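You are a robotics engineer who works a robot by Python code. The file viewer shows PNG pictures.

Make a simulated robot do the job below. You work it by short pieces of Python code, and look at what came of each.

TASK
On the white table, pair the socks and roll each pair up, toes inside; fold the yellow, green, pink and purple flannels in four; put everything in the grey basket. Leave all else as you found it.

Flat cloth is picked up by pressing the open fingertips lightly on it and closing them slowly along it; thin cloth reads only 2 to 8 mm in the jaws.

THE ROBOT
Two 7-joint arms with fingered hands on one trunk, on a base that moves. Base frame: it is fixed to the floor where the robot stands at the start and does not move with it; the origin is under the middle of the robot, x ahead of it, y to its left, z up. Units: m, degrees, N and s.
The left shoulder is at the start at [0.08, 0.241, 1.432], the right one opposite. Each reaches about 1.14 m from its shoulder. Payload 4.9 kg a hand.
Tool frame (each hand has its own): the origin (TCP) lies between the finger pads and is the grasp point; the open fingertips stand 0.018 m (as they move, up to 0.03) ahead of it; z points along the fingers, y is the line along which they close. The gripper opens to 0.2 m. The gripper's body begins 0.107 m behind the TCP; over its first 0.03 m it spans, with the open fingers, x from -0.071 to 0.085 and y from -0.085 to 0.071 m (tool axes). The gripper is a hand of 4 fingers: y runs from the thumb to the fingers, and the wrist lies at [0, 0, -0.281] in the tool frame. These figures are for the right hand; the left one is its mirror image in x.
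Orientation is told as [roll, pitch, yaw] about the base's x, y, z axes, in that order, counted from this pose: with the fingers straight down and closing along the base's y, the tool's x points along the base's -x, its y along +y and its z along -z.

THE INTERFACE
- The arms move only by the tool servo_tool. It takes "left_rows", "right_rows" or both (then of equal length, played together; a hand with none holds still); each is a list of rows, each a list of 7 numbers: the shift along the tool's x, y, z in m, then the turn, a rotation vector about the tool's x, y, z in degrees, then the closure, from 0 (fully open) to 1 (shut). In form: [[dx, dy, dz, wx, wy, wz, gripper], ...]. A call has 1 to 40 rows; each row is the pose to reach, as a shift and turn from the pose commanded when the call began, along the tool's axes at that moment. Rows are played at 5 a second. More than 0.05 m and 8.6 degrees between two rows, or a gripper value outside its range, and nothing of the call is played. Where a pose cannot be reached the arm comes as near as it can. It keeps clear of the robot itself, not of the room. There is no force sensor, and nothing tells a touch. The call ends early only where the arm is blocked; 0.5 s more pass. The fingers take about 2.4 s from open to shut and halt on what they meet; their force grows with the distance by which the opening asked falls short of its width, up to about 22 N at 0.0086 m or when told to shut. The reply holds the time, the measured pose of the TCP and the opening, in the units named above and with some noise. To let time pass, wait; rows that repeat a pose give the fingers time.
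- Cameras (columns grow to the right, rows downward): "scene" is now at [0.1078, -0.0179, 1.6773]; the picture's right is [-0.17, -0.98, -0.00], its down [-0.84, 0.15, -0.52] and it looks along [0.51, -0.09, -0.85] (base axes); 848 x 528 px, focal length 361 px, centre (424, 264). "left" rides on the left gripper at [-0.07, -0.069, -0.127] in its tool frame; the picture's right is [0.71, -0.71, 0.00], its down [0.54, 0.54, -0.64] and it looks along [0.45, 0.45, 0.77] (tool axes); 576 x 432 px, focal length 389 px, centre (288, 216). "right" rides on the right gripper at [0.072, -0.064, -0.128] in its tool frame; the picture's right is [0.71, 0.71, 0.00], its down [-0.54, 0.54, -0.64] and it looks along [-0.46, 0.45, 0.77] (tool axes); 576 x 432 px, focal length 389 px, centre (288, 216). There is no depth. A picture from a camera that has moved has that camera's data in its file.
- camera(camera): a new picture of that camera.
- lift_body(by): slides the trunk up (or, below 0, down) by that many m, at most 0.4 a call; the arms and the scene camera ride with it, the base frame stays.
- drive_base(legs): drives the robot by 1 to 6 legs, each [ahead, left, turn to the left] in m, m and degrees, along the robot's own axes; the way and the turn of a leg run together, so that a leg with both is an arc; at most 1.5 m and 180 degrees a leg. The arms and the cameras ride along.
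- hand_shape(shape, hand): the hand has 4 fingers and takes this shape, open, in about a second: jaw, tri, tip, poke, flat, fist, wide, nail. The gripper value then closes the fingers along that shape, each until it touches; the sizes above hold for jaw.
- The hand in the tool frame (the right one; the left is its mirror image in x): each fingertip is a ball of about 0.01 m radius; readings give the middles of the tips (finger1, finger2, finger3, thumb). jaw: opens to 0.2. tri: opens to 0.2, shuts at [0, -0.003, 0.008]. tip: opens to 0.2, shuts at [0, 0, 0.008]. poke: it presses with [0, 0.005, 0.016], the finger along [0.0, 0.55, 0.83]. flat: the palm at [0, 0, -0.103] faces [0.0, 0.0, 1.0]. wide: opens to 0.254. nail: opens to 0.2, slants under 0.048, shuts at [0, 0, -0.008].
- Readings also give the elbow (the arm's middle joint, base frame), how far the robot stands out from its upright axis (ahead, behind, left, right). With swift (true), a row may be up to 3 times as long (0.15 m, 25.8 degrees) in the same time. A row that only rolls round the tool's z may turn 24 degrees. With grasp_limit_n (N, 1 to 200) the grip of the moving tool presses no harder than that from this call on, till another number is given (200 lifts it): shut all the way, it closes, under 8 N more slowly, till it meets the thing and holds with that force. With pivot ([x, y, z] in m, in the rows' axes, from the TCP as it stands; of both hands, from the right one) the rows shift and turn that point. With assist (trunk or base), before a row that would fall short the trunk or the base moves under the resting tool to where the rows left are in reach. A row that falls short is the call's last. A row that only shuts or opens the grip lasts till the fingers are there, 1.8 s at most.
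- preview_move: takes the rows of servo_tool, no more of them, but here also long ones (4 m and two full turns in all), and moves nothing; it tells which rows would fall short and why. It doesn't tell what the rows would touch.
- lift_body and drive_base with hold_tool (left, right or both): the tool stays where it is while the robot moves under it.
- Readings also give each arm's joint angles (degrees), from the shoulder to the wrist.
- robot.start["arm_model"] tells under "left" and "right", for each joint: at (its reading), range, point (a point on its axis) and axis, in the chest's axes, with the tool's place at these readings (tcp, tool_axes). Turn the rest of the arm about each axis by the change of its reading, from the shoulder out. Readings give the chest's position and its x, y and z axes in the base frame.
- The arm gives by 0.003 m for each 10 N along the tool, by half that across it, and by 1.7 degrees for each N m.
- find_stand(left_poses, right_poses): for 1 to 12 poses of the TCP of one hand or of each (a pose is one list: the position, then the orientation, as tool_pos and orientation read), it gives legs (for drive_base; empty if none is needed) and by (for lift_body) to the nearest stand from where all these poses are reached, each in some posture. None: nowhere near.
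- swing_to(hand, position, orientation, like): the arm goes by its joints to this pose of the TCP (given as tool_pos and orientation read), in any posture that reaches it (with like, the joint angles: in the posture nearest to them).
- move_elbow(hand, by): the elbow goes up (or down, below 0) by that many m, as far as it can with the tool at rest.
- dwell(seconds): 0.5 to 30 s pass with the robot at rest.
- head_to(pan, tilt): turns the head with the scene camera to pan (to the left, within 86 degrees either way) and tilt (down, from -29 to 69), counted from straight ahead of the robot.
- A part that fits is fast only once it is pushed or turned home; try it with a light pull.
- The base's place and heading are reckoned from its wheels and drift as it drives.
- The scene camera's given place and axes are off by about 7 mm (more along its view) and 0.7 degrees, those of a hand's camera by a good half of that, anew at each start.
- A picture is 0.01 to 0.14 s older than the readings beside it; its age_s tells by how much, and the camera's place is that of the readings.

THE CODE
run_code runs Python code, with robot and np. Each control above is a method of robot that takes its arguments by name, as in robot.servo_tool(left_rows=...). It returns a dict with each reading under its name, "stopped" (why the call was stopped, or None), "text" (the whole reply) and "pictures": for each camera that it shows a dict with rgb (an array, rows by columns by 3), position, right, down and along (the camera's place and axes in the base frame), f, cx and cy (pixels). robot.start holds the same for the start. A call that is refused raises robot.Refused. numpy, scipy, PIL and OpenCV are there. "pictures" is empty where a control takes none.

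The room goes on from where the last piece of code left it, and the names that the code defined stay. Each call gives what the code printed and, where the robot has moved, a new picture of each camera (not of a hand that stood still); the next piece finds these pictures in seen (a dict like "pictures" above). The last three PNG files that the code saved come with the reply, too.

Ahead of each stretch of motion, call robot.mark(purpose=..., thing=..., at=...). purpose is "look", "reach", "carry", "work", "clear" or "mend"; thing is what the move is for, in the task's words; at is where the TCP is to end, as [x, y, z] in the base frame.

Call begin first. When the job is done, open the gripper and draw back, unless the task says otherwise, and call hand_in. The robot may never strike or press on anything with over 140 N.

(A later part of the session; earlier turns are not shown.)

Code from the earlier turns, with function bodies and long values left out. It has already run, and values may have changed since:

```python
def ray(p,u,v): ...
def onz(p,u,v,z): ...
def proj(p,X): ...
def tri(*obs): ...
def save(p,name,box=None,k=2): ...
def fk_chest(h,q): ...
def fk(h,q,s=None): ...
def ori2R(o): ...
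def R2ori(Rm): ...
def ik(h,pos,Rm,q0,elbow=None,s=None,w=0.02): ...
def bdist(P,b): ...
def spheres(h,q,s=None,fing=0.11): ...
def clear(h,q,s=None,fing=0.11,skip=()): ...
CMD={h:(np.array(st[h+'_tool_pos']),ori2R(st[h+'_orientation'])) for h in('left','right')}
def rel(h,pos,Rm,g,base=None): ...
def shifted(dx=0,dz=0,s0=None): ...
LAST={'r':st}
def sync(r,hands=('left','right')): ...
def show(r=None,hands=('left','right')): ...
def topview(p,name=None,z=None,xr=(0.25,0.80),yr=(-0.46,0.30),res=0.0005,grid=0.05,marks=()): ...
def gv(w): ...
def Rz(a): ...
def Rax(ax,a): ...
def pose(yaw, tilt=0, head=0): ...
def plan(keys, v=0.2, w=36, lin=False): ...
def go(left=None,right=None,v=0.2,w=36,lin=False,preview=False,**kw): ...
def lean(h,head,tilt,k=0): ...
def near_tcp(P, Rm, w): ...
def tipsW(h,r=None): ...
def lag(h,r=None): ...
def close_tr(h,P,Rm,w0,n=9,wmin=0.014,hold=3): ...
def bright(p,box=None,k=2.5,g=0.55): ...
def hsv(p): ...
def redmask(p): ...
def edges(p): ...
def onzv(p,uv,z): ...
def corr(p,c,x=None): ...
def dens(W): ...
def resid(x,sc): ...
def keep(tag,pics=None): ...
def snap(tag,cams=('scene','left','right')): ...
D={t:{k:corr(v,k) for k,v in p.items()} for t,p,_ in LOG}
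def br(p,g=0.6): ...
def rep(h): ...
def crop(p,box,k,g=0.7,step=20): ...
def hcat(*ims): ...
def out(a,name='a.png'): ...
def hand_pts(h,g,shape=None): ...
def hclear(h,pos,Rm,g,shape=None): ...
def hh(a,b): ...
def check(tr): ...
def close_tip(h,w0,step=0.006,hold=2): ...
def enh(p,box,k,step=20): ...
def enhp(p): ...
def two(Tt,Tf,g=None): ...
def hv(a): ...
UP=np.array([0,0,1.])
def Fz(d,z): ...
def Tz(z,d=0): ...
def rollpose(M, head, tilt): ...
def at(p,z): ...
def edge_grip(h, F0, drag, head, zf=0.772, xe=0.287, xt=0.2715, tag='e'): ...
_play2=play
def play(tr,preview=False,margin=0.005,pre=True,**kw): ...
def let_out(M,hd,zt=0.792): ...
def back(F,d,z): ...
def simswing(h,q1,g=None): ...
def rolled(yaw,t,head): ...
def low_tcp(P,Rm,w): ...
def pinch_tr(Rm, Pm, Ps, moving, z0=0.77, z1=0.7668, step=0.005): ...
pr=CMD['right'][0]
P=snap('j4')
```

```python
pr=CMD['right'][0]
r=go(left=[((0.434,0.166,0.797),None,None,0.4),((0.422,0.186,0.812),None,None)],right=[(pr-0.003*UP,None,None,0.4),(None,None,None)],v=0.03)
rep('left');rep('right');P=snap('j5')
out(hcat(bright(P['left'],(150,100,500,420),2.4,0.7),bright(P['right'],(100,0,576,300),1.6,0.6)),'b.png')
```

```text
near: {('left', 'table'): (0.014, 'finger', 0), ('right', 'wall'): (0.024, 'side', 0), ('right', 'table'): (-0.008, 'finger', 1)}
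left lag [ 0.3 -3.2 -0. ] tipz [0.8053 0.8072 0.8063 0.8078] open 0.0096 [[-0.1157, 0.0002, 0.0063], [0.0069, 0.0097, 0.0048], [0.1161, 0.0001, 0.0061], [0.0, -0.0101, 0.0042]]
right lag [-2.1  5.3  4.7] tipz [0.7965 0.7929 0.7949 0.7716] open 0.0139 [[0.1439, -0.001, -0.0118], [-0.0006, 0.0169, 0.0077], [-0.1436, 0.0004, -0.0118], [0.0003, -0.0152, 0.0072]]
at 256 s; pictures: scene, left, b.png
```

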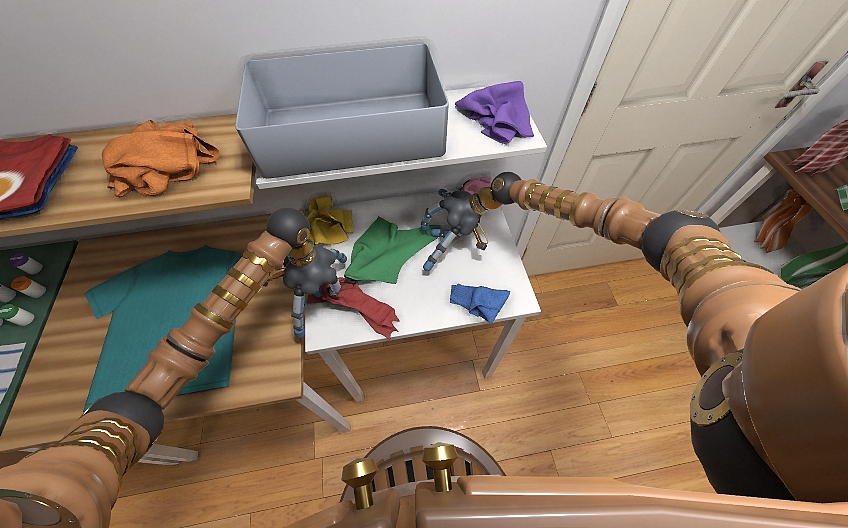

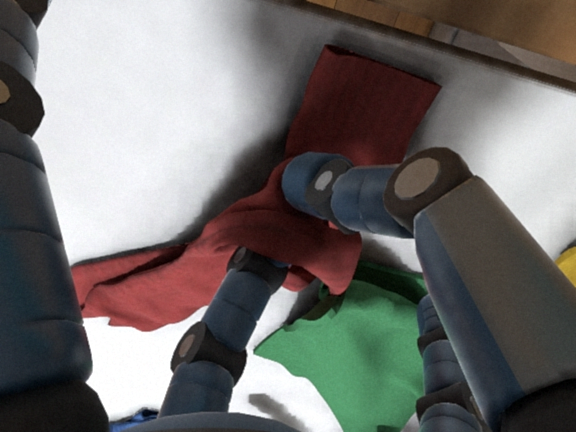

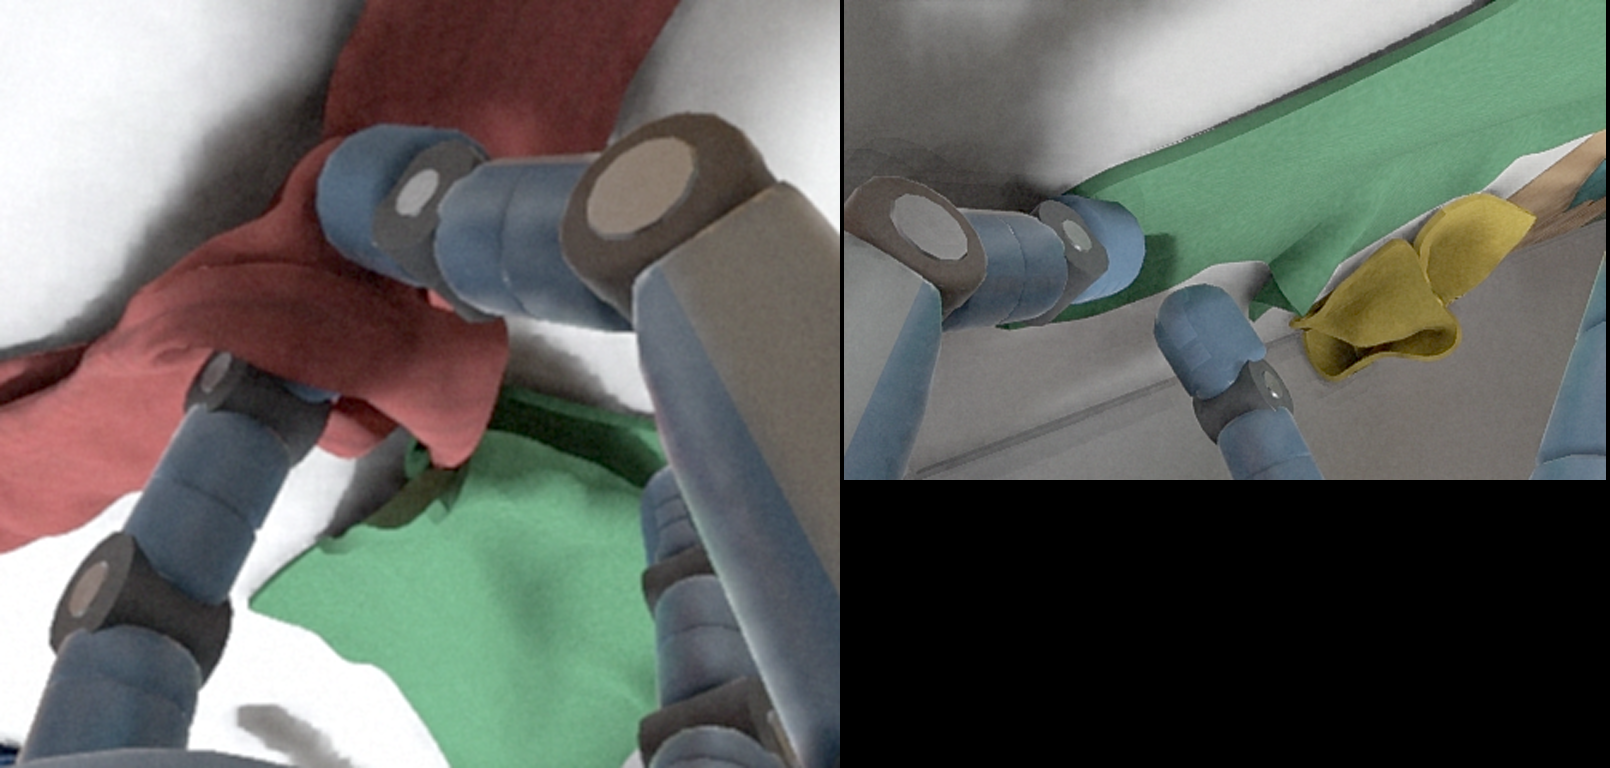

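```python
import inspect
P=snap('c1')
print(P.keys())
rep('left'); rep('right')
from PIL import Image
for k in P: Image.fromarray(P[k]['rgb']).save(f'/tmp/{k}.png')
```

```text
dict_keys(['scene', 'left', 'right'])
left lag [ 0.3 -3.2 -0. ] tipz [0.8053 0.8072 0.8063 0.8078] open 0.0096 [[-0.1157, 0.0002, 0.0063], [0.0069, 0.0097, 0.0048], [0.1161, 0.0001, 0.0061], [0.0, -0.0101, 0.0042]]
right lag [-2.1  5.3  4.7] tipz [0.7965 0.7929 0.7949 0.7716] open 0.0139 [[0.1439, -0.001, -0.0118], [-0.0006, 0.0169, 0.0077], [-0.1436, 0.0004, -0.0118], [0.0003, -0.0152, 0.0072]]
at 256 s; pictures: scene.png, left.png, right.png
```

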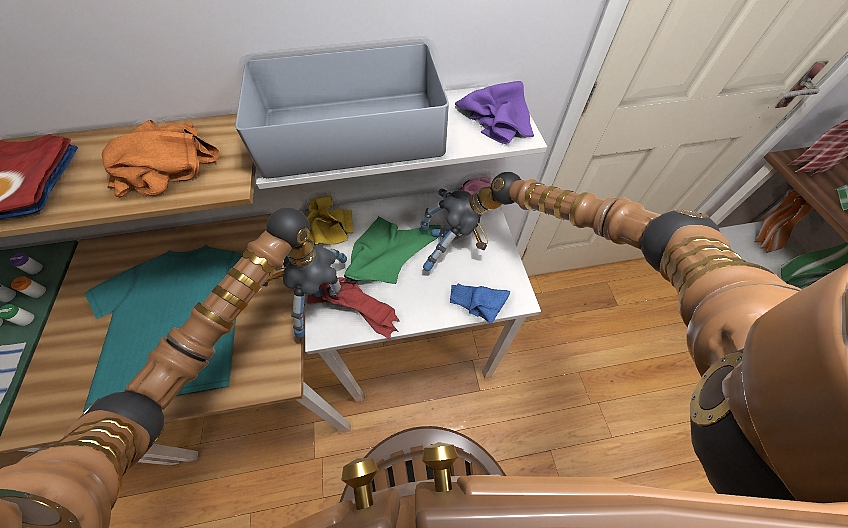

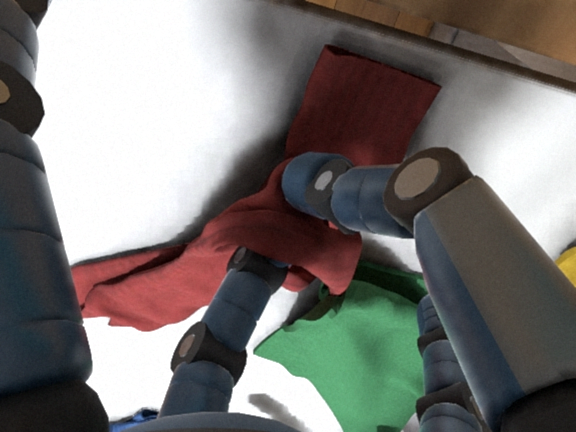

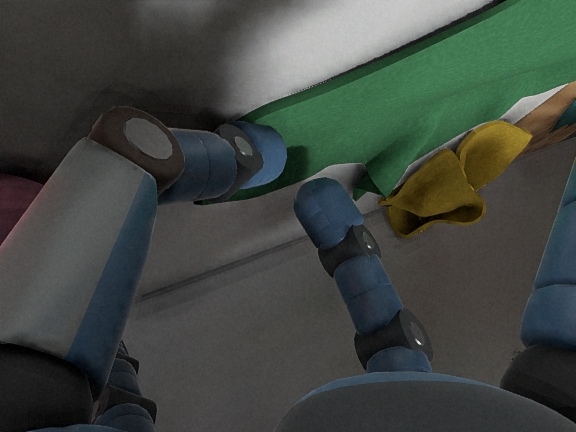

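```python
out(bright(P['left'],(220,180,460,400),4,0.55),'a.png')
out(bright(P['scene'],(280,180,540,350),4,0.7),'b.png')
topview(P['scene'],'c.png')
```

```text
at 256 s; pictures: a.png, b.png, c.png
```

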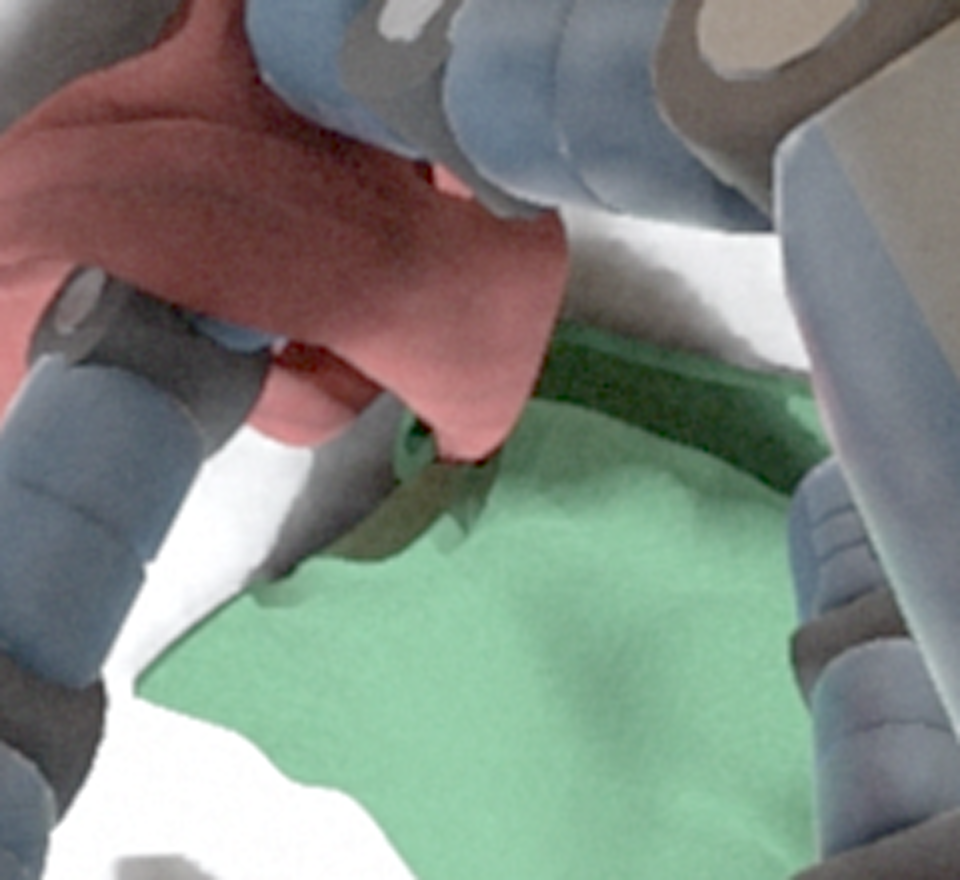

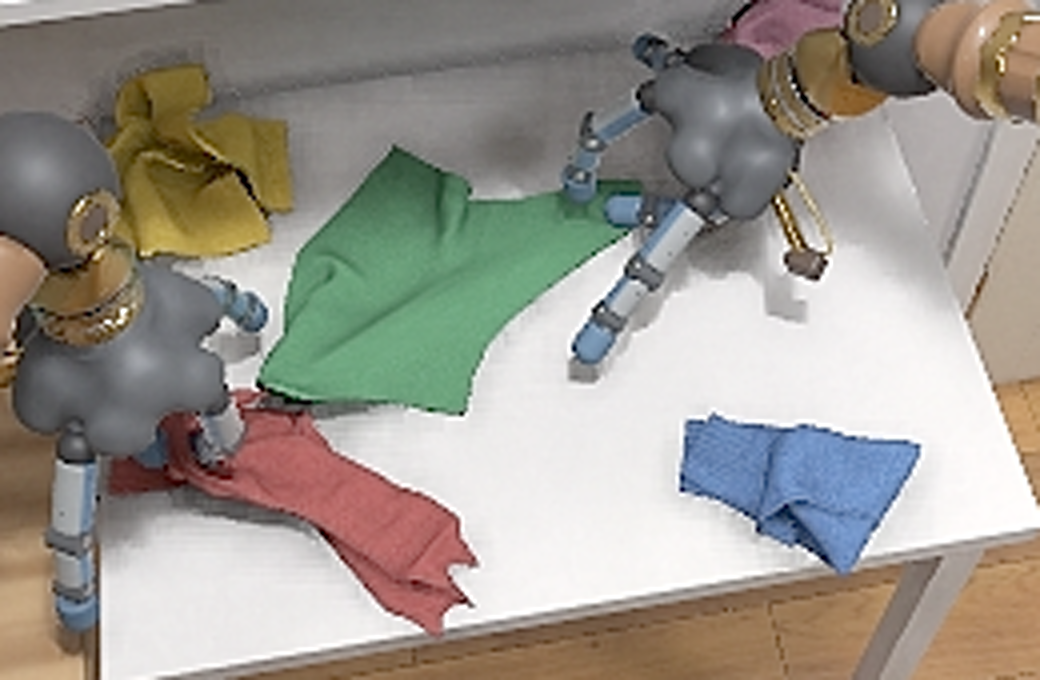

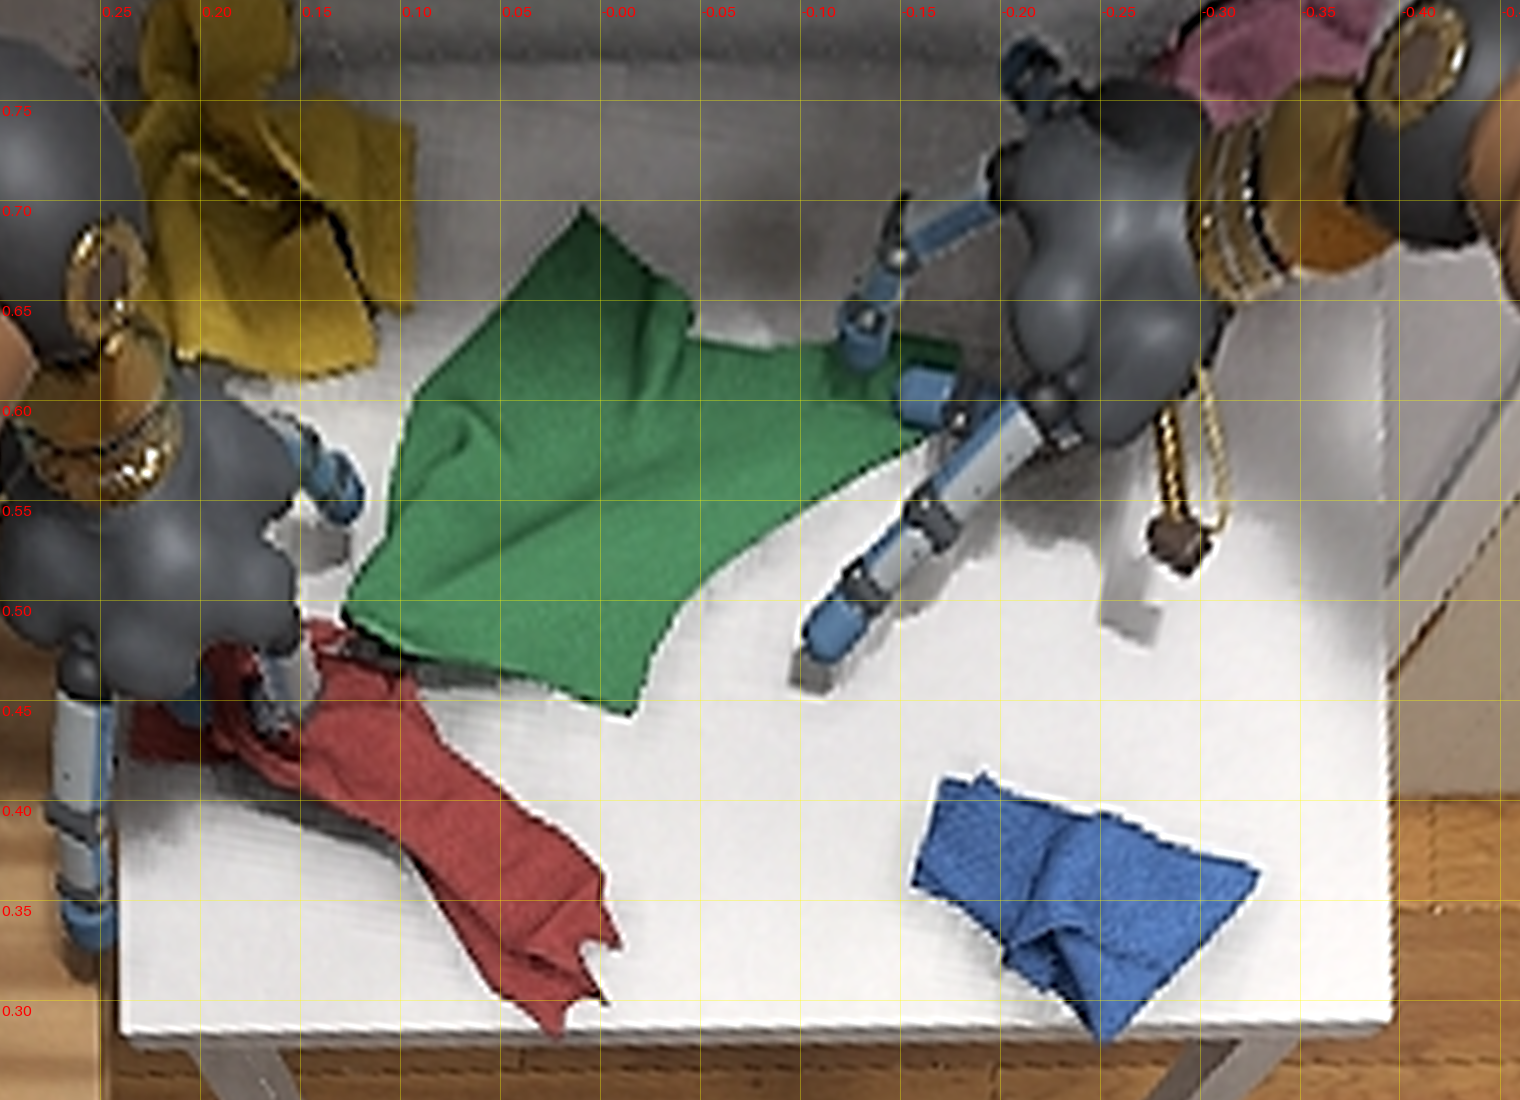

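```python
p,Rm=CMD['left']
tgt=p+np.array([-0.014,0.008,0.016])
robot.mark(purpose='mend',thing='red sock',at=list(map(float,tgt)))
go(left=[(tgt,None,None,0.8)])
P=snap('c2');rep('left');rep('right')
out(bright(P['left'],(200,160,460,400),4,0.55),'a.png')
out(bright(P['scene'],(280,180,540,350),4,0.7),'b.png')
```

```text
left lag [ 0.8 -4.7 -0.3] tipz [0.8212 0.822  0.8218 0.8261] open 0.0089 [[-0.1157, 0.0002, 0.0063], [0.0128, 0.0089, 0.0057], [0.1161, 0.0001, 0.0061], [-0.0002, -0.0035, 0.0016]]
right lag [-1.9  5.6  5.3] tipz [0.7971 0.7936 0.7955 0.7716] open 0.0145 [[0.1439, -0.001, -0.0118], [-0.0006, 0.0169, 0.0077], [-0.1436, 0.0004, -0.0118], [-0.0001, -0.0161, 0.0072]]
at 258 s; pictures: scene, left, a.png, b.png
```

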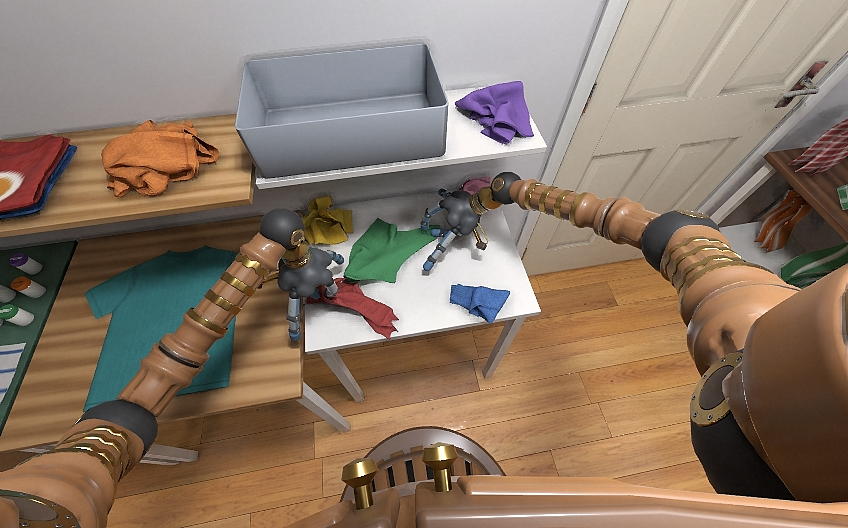

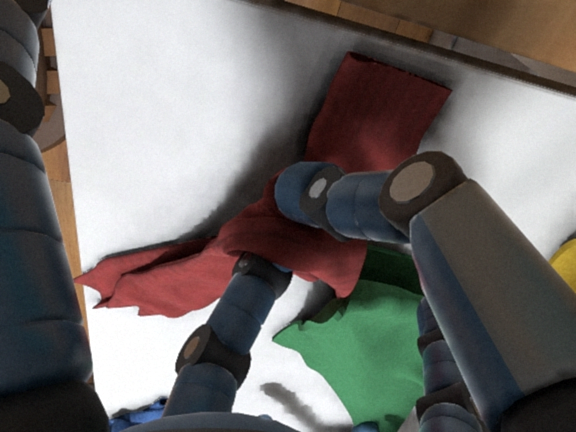

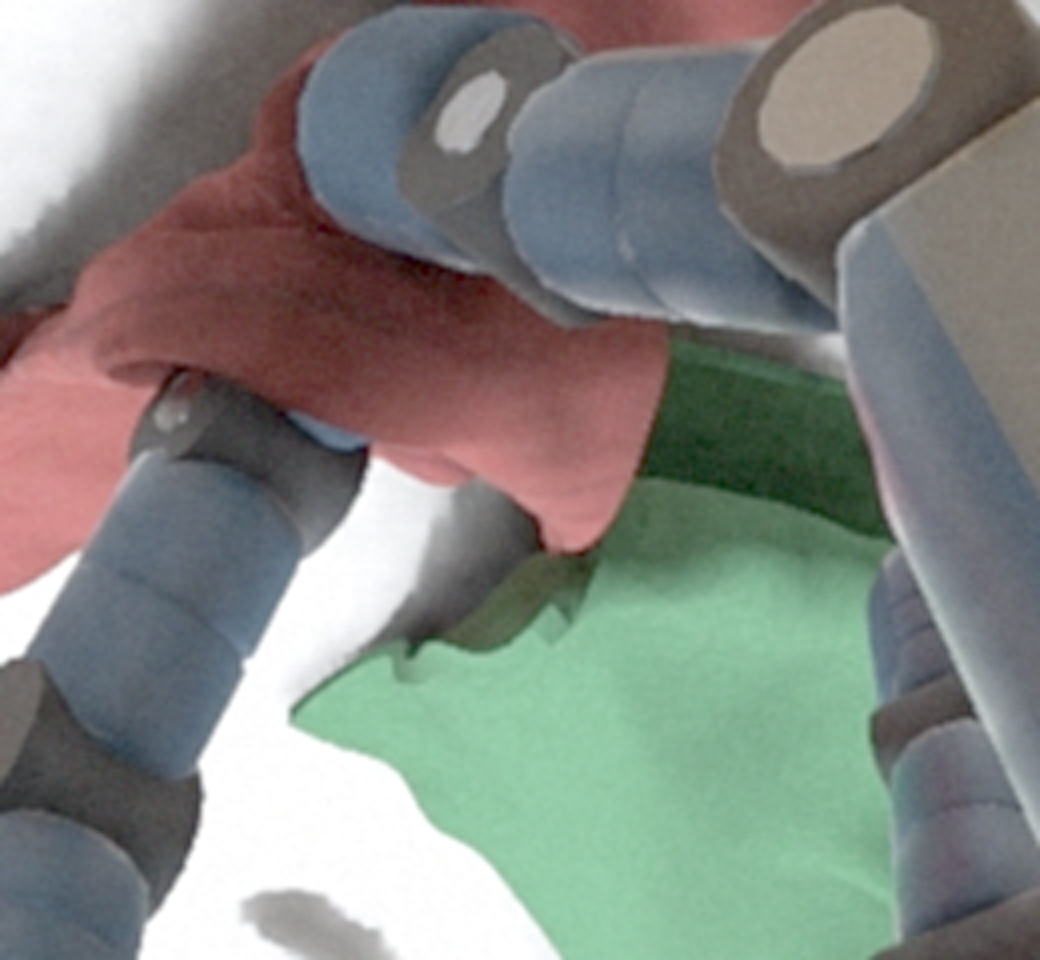

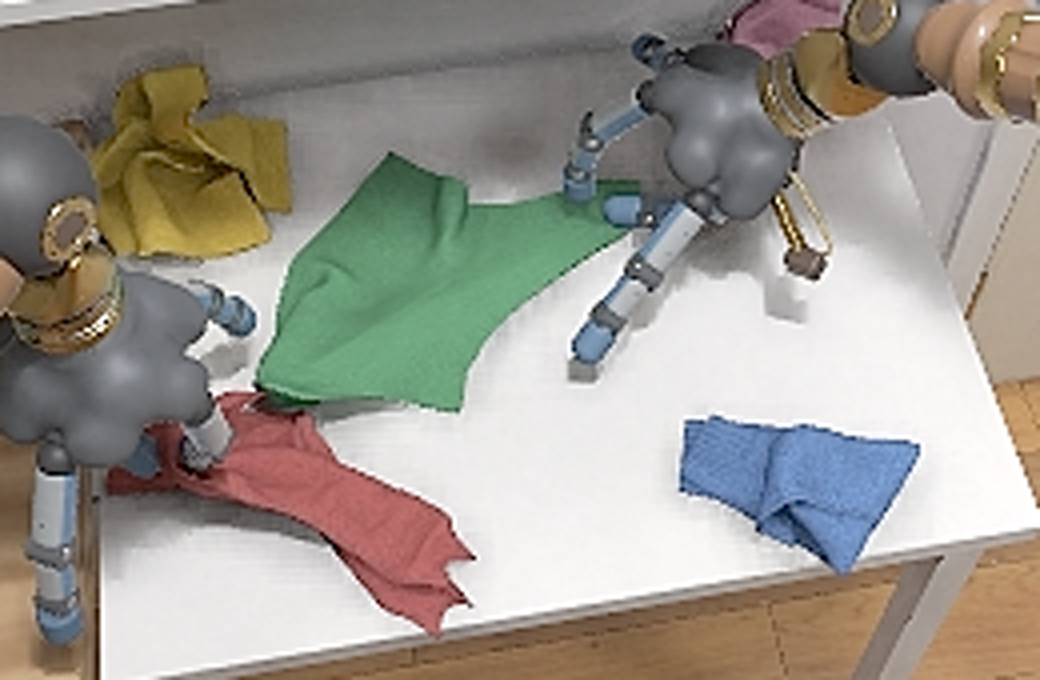

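```python
r=robot.dwell(seconds=3); LAST['r']=r
P=snap('c3');rep('left');rep('right')
out(hcat([bright(D['c2']['left'],(230,190,440,360),4,0.55),bright(P['left'],(230,190,440,360),4,0.55)]),'a.png')
out(hcat([bright(D['c2']['scene'],(300,250,400,320),8,0.7),bright(P['scene'],(300,250,400,320),8,0.7)]),'b.png')
```

```text
left lag [ 0.7 -4.6 -0.4] tipz [0.8215 0.8219 0.8213 0.826 ] open 0.0089 [[-0.1157, 0.0002, 0.0063], [0.0128, 0.0089, 0.0057], [0.1161, 0.0001, 0.0061], [-0.0002, -0.0035, 0.0016]]
right lag [-2.   5.6  5.2] tipz [0.797  0.7934 0.7954 0.7715] open 0.0145 [[0.1439, -0.001, -0.0118], [-0.0006, 0.0169, 0.0077], [-0.1436, 0.0004, -0.0118], [-0.0001, -0.0161, 0.0072]]
Traceback (most recent call last):
  File "code101", line 3, in <module>
    out(hcat([bright(D['c2']['left'],(230,190,440,360),4,0.55),bright(P['left'],(230,190,440,360),4,0.55)]),'a.png')
        ~~~~^^^^^^^^^^^^^^^^^^^^^^^^^^^^^^^^^^^^^^^^^^^^^^^^^^^^^^^^^^^^^^^^^^^^^^^^^^^^^^^^^^^^^^^^^^^^^^^
  File "code30", line 11, in hcat
    H=max(i.shape[0] for i in ims);return np.hstack([np.pad(i,((0,H-i.shape[0]),(0,4),(0,0))) for i in ims])
  File "code30", line 11, in <genexpr>
    H=max(i.shape[0] for i in ims);return np.hstack([np.pad(i,((0,H-i.shape[0]),(0,4),(0,0))) for i in ims])
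          ^^^^^^^
AttributeError: 'list' object has no attribute 'shape'
at 261 s; pictures: scene
```

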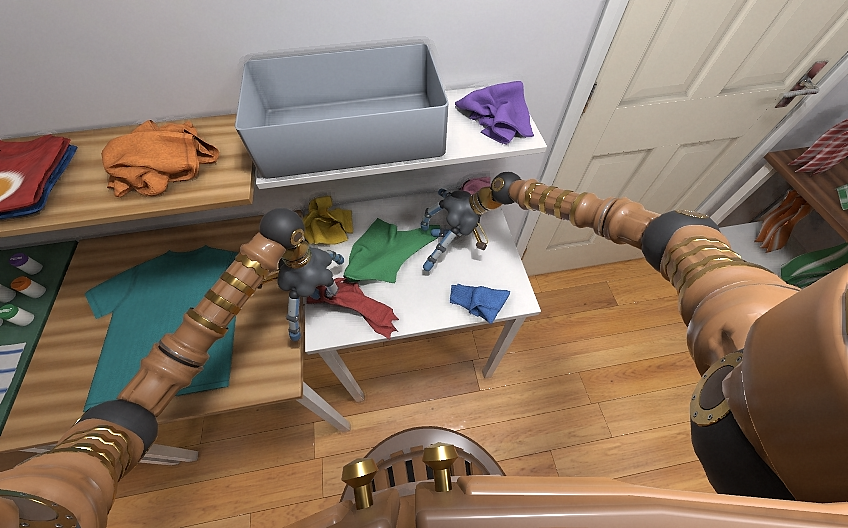

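```python
out(hcat(bright(D['c2']['left'],(230,190,440,360),4,0.55),bright(P['left'],(230,190,440,360),4,0.55)),'a.png')
out(hcat(bright(D['c2']['scene'],(300,250,400,320),8,0.7),bright(P['scene'],(300,250,400,320),8,0.7)),'b.png')
print(list(D.keys()))
```

```text
['start', 'back', 'clear', 'hover1', 'touch1', 'shut1', 'lift1', 'tip_hover', 'touch2', 'half2', 'fail2', 't3', 'h3', 's3', 'hang1', 'hang1b', 'lay1', 'hang2', 'hang3', 'heap1', 't4', 's4', 'l4', 'l5', 'l6', 'l7', 'l8', 'rel1', 'rel1b', 'drag1', 'drag2', 'r1a', 'r1b', 'r1c', 'r1d', 'r1e', 'r1f', 'r1g', 'r2a', 'r2b', 'r2c', 'r2d', 'r2e', 'r2f', 'r2g', 'r2h', 'r2i', 'r3a', 'r3b', 'r3c', 'r3d', 'r3e', 'r3f', 'rb1', 'rb2', 'rb3', 'rb4', 'rb5', 'gr1', 'gr2', 'rb6', 'rb7', 'rb8', 'rb9', 'rb10', 'gr3', 'gr4', 'j1', 'j2', 'j3', 'j4', 'j5', 'c1', 'c2', 'c3']
at 261 s; pictures: a.png, b.png
```

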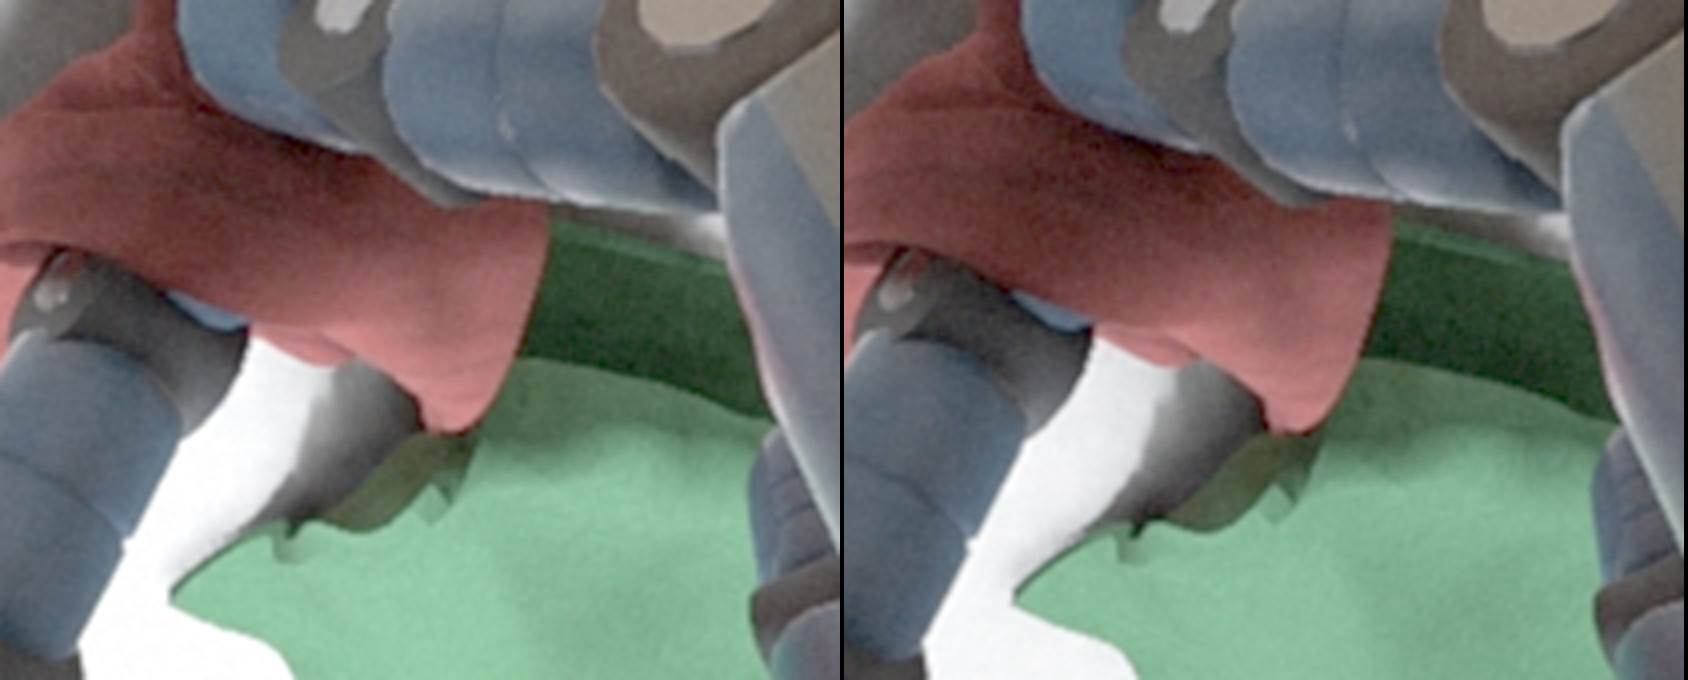

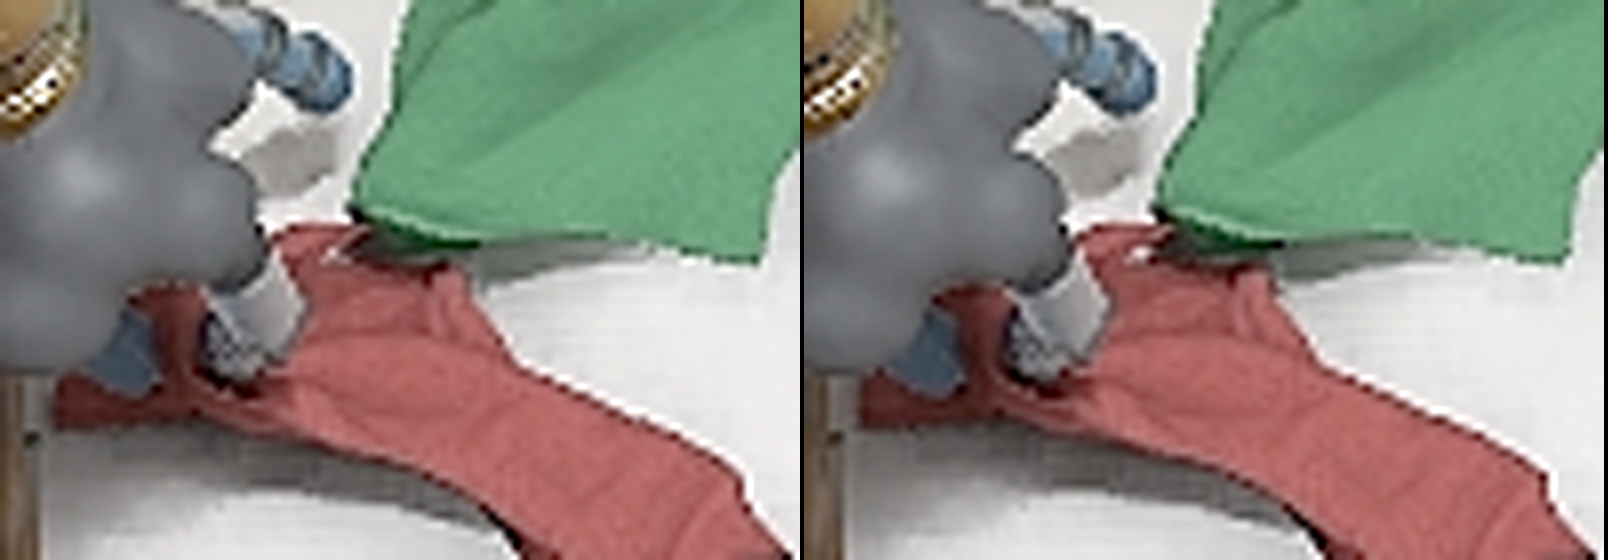

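```python
for t in ['rb7','rb8','rb9','rb10','gr3','gr4','j1','j2','j3','j4','j5']: print(t,list(D[t].keys()))
ims=[bright(D[t]['left'],None,1.0,0.6) for t in ['gr4','j1','j2','j3','j4','j5'] if 'left' in D[t]]
out(np.vstack([hcat(*ims[:3]),hcat(*ims[3:6])]) if len(ims)==6 else hcat(*ims),'a.png')
ims=[bright(D[t]['scene'],(290,200,470,340),3,0.7) for t in ['gr4','j1','j2','j3','j4','j5']]
out(np.vstack([hcat(*ims[:3]),hcat(*ims[3:6])]),'b.png')
```

```text
rb7 ['right']
rb8 ['right']
rb9 ['scene', 'left', 'right']
rb10 ['scene', 'left', 'right']
gr3 ['scene', 'left', 'right']
gr4 ['scene', 'left', 'right']
j1 ['scene', 'left', 'right']
j2 ['left']
j3 ['scene', 'left', 'right']
j4 ['scene', 'left', 'right']
j5 ['scene', 'left', 'right']
Traceback (most recent call last):
  File "code103", line 4, in <module>
    ims=[bright(D[t]['scene'],(290,200,470,340),3,0.7) for t in ['gr4','j1','j2','j3','j4','j5']]
                ~~~~^^^^^^^^^
KeyError: 'scene'
at 261 s; pictures: a.png
```

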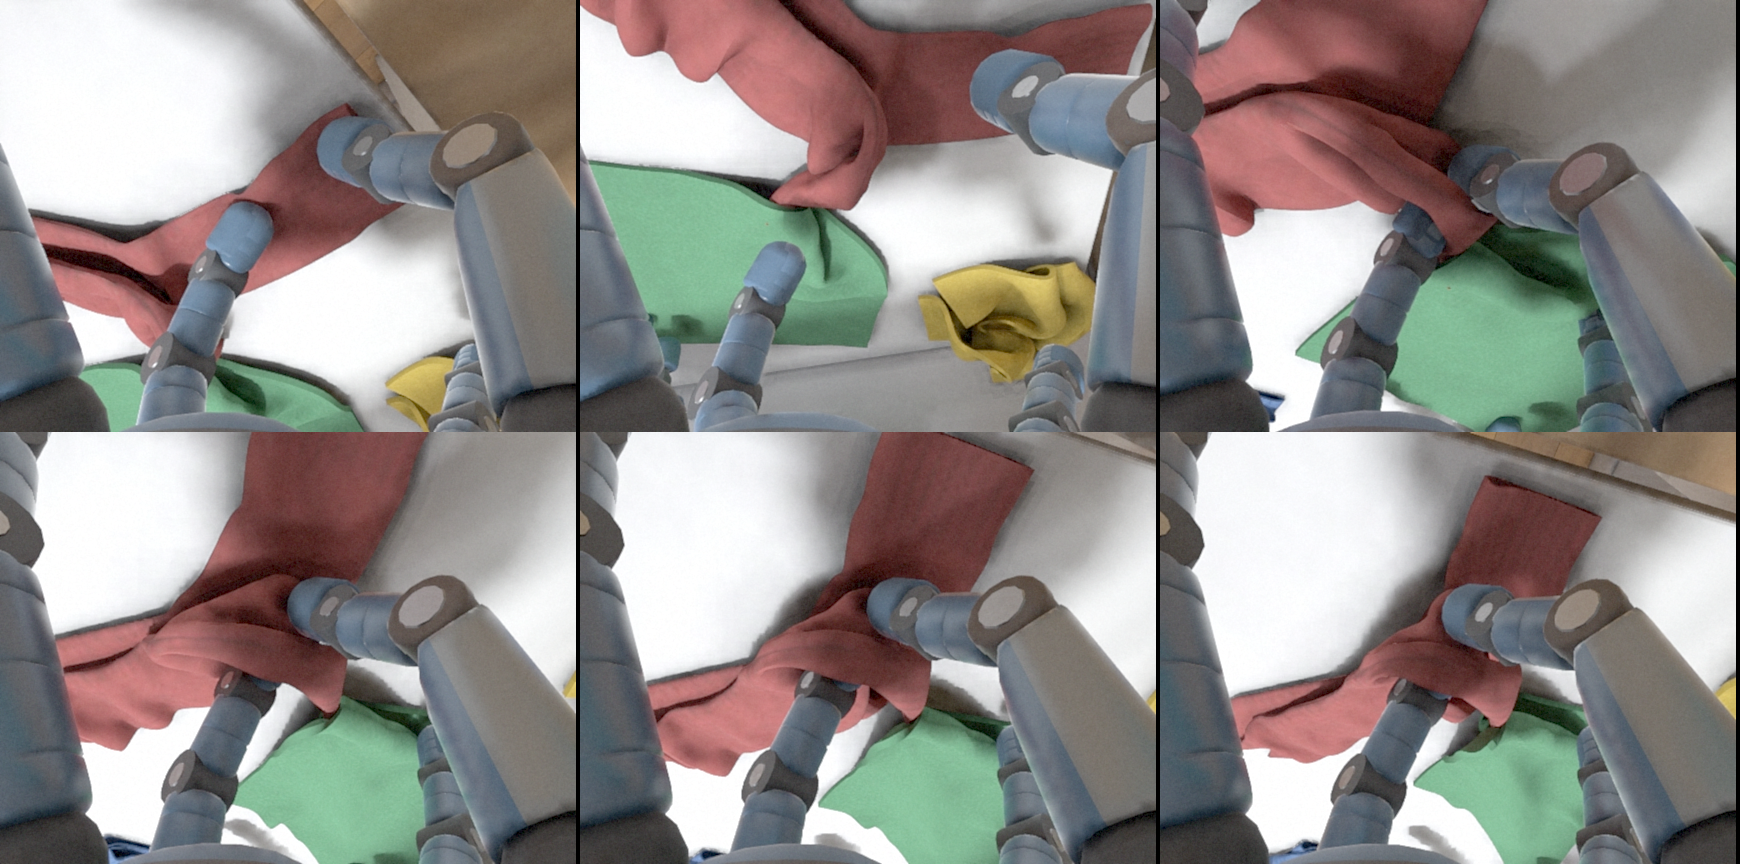

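```python
r=LAST['r']
print([k for k in r.keys()])
print(r['text'][:2500])
for h in ('left','right'):
    print(h,CMD[h][0],R2ori(CMD[h][1]))
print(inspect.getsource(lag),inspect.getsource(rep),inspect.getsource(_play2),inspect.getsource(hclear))
```

```text
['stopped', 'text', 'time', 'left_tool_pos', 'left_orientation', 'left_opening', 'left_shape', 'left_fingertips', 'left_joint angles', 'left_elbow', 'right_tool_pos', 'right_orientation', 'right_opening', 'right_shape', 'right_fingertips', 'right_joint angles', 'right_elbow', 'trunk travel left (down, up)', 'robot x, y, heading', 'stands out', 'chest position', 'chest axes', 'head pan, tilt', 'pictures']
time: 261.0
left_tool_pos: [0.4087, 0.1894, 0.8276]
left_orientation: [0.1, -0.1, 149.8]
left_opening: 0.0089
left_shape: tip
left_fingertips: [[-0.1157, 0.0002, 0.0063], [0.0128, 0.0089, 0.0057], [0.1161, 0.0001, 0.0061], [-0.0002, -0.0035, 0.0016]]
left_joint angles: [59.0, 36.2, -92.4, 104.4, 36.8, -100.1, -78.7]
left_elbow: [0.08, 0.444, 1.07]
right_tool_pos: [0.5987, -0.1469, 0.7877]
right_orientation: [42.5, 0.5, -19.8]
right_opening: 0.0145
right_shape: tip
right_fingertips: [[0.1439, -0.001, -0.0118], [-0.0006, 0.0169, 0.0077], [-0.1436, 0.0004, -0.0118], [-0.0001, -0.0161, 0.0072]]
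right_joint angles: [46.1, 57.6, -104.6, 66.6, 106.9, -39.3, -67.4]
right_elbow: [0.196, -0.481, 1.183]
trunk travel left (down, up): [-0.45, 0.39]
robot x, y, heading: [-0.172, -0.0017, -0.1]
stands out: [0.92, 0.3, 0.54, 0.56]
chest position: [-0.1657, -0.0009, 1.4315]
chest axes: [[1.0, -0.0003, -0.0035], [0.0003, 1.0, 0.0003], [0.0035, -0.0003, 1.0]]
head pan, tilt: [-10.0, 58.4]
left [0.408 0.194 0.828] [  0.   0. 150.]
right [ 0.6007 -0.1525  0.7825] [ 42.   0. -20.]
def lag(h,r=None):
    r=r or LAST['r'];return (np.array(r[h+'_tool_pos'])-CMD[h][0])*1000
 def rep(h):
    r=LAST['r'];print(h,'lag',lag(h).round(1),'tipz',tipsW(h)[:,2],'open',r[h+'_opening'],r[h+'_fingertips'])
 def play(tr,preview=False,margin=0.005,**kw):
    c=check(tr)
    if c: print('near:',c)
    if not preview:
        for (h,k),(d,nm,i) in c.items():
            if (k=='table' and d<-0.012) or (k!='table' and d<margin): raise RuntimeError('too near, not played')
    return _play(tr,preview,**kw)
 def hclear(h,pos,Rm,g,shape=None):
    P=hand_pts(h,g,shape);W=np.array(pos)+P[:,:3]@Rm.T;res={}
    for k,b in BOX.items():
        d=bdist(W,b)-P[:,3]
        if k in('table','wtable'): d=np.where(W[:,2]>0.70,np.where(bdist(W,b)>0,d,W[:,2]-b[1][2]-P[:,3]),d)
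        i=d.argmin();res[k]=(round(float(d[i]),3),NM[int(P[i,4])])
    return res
at 261 s; pictures: none, as the robot has not moved
```

```python
pl,Rl=CMD['left'];pr,Rr=CMD['right']
robot.mark(purpose='mend',thing='red sock caught on green flannel',at=[0.455,0.02,0.815])
kl=[((0.425,0.165,0.828),None,None,1.0),((0.425,0.165,0.835),None,None),((0.425,0.165,0.842),None,None)]
kr=[(pr+np.array([0,0,0.004]),None,None),(pr+np.array([-0.02,0.02,0.04]),None,gv(0.03)),((0.455,0.02,0.825),None,gv(0.06))]
tr=plan({'left':kl,'right':kr})
print(check(tr))
play(tr)
P=snap('c4');rep('left');rep('right')
out(bright(P['right'],None,2.5,0.55),'a.png')
out(bright(P['left'],None,2,0.55),'b.png')
```

```text
{('right', 'wall'): (0.024, 'side', 0), ('right', 'table'): (-0.008, 'finger', 0)}
near: {('right', 'wall'): (0.024, 'side', 0), ('right', 'table'): (-0.008, 'finger', 0)}
left lag [-0.5  0.7  0.5] tipz [0.837  0.8378 0.8356 0.8409] open 0.0086 [[-0.1157, 0.0002, 0.0063], [0.012, 0.0086, 0.0046], [0.1161, 0.0001, 0.0061], [-0.0002, -0.0035, 0.0016]]
right lag [-0.7  0.8  0.4] tipz [0.8335 0.8462 0.8344 0.7924] open 0.0594 [[0.1439, -0.001, -0.0118], [-0.0002, 0.0394, 0.0075], [-0.1436, 0.0004, -0.0118], [-0.0005, -0.0398, 0.0086]]
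at 264 s; pictures: scene, right, left, a.png, b.png
```

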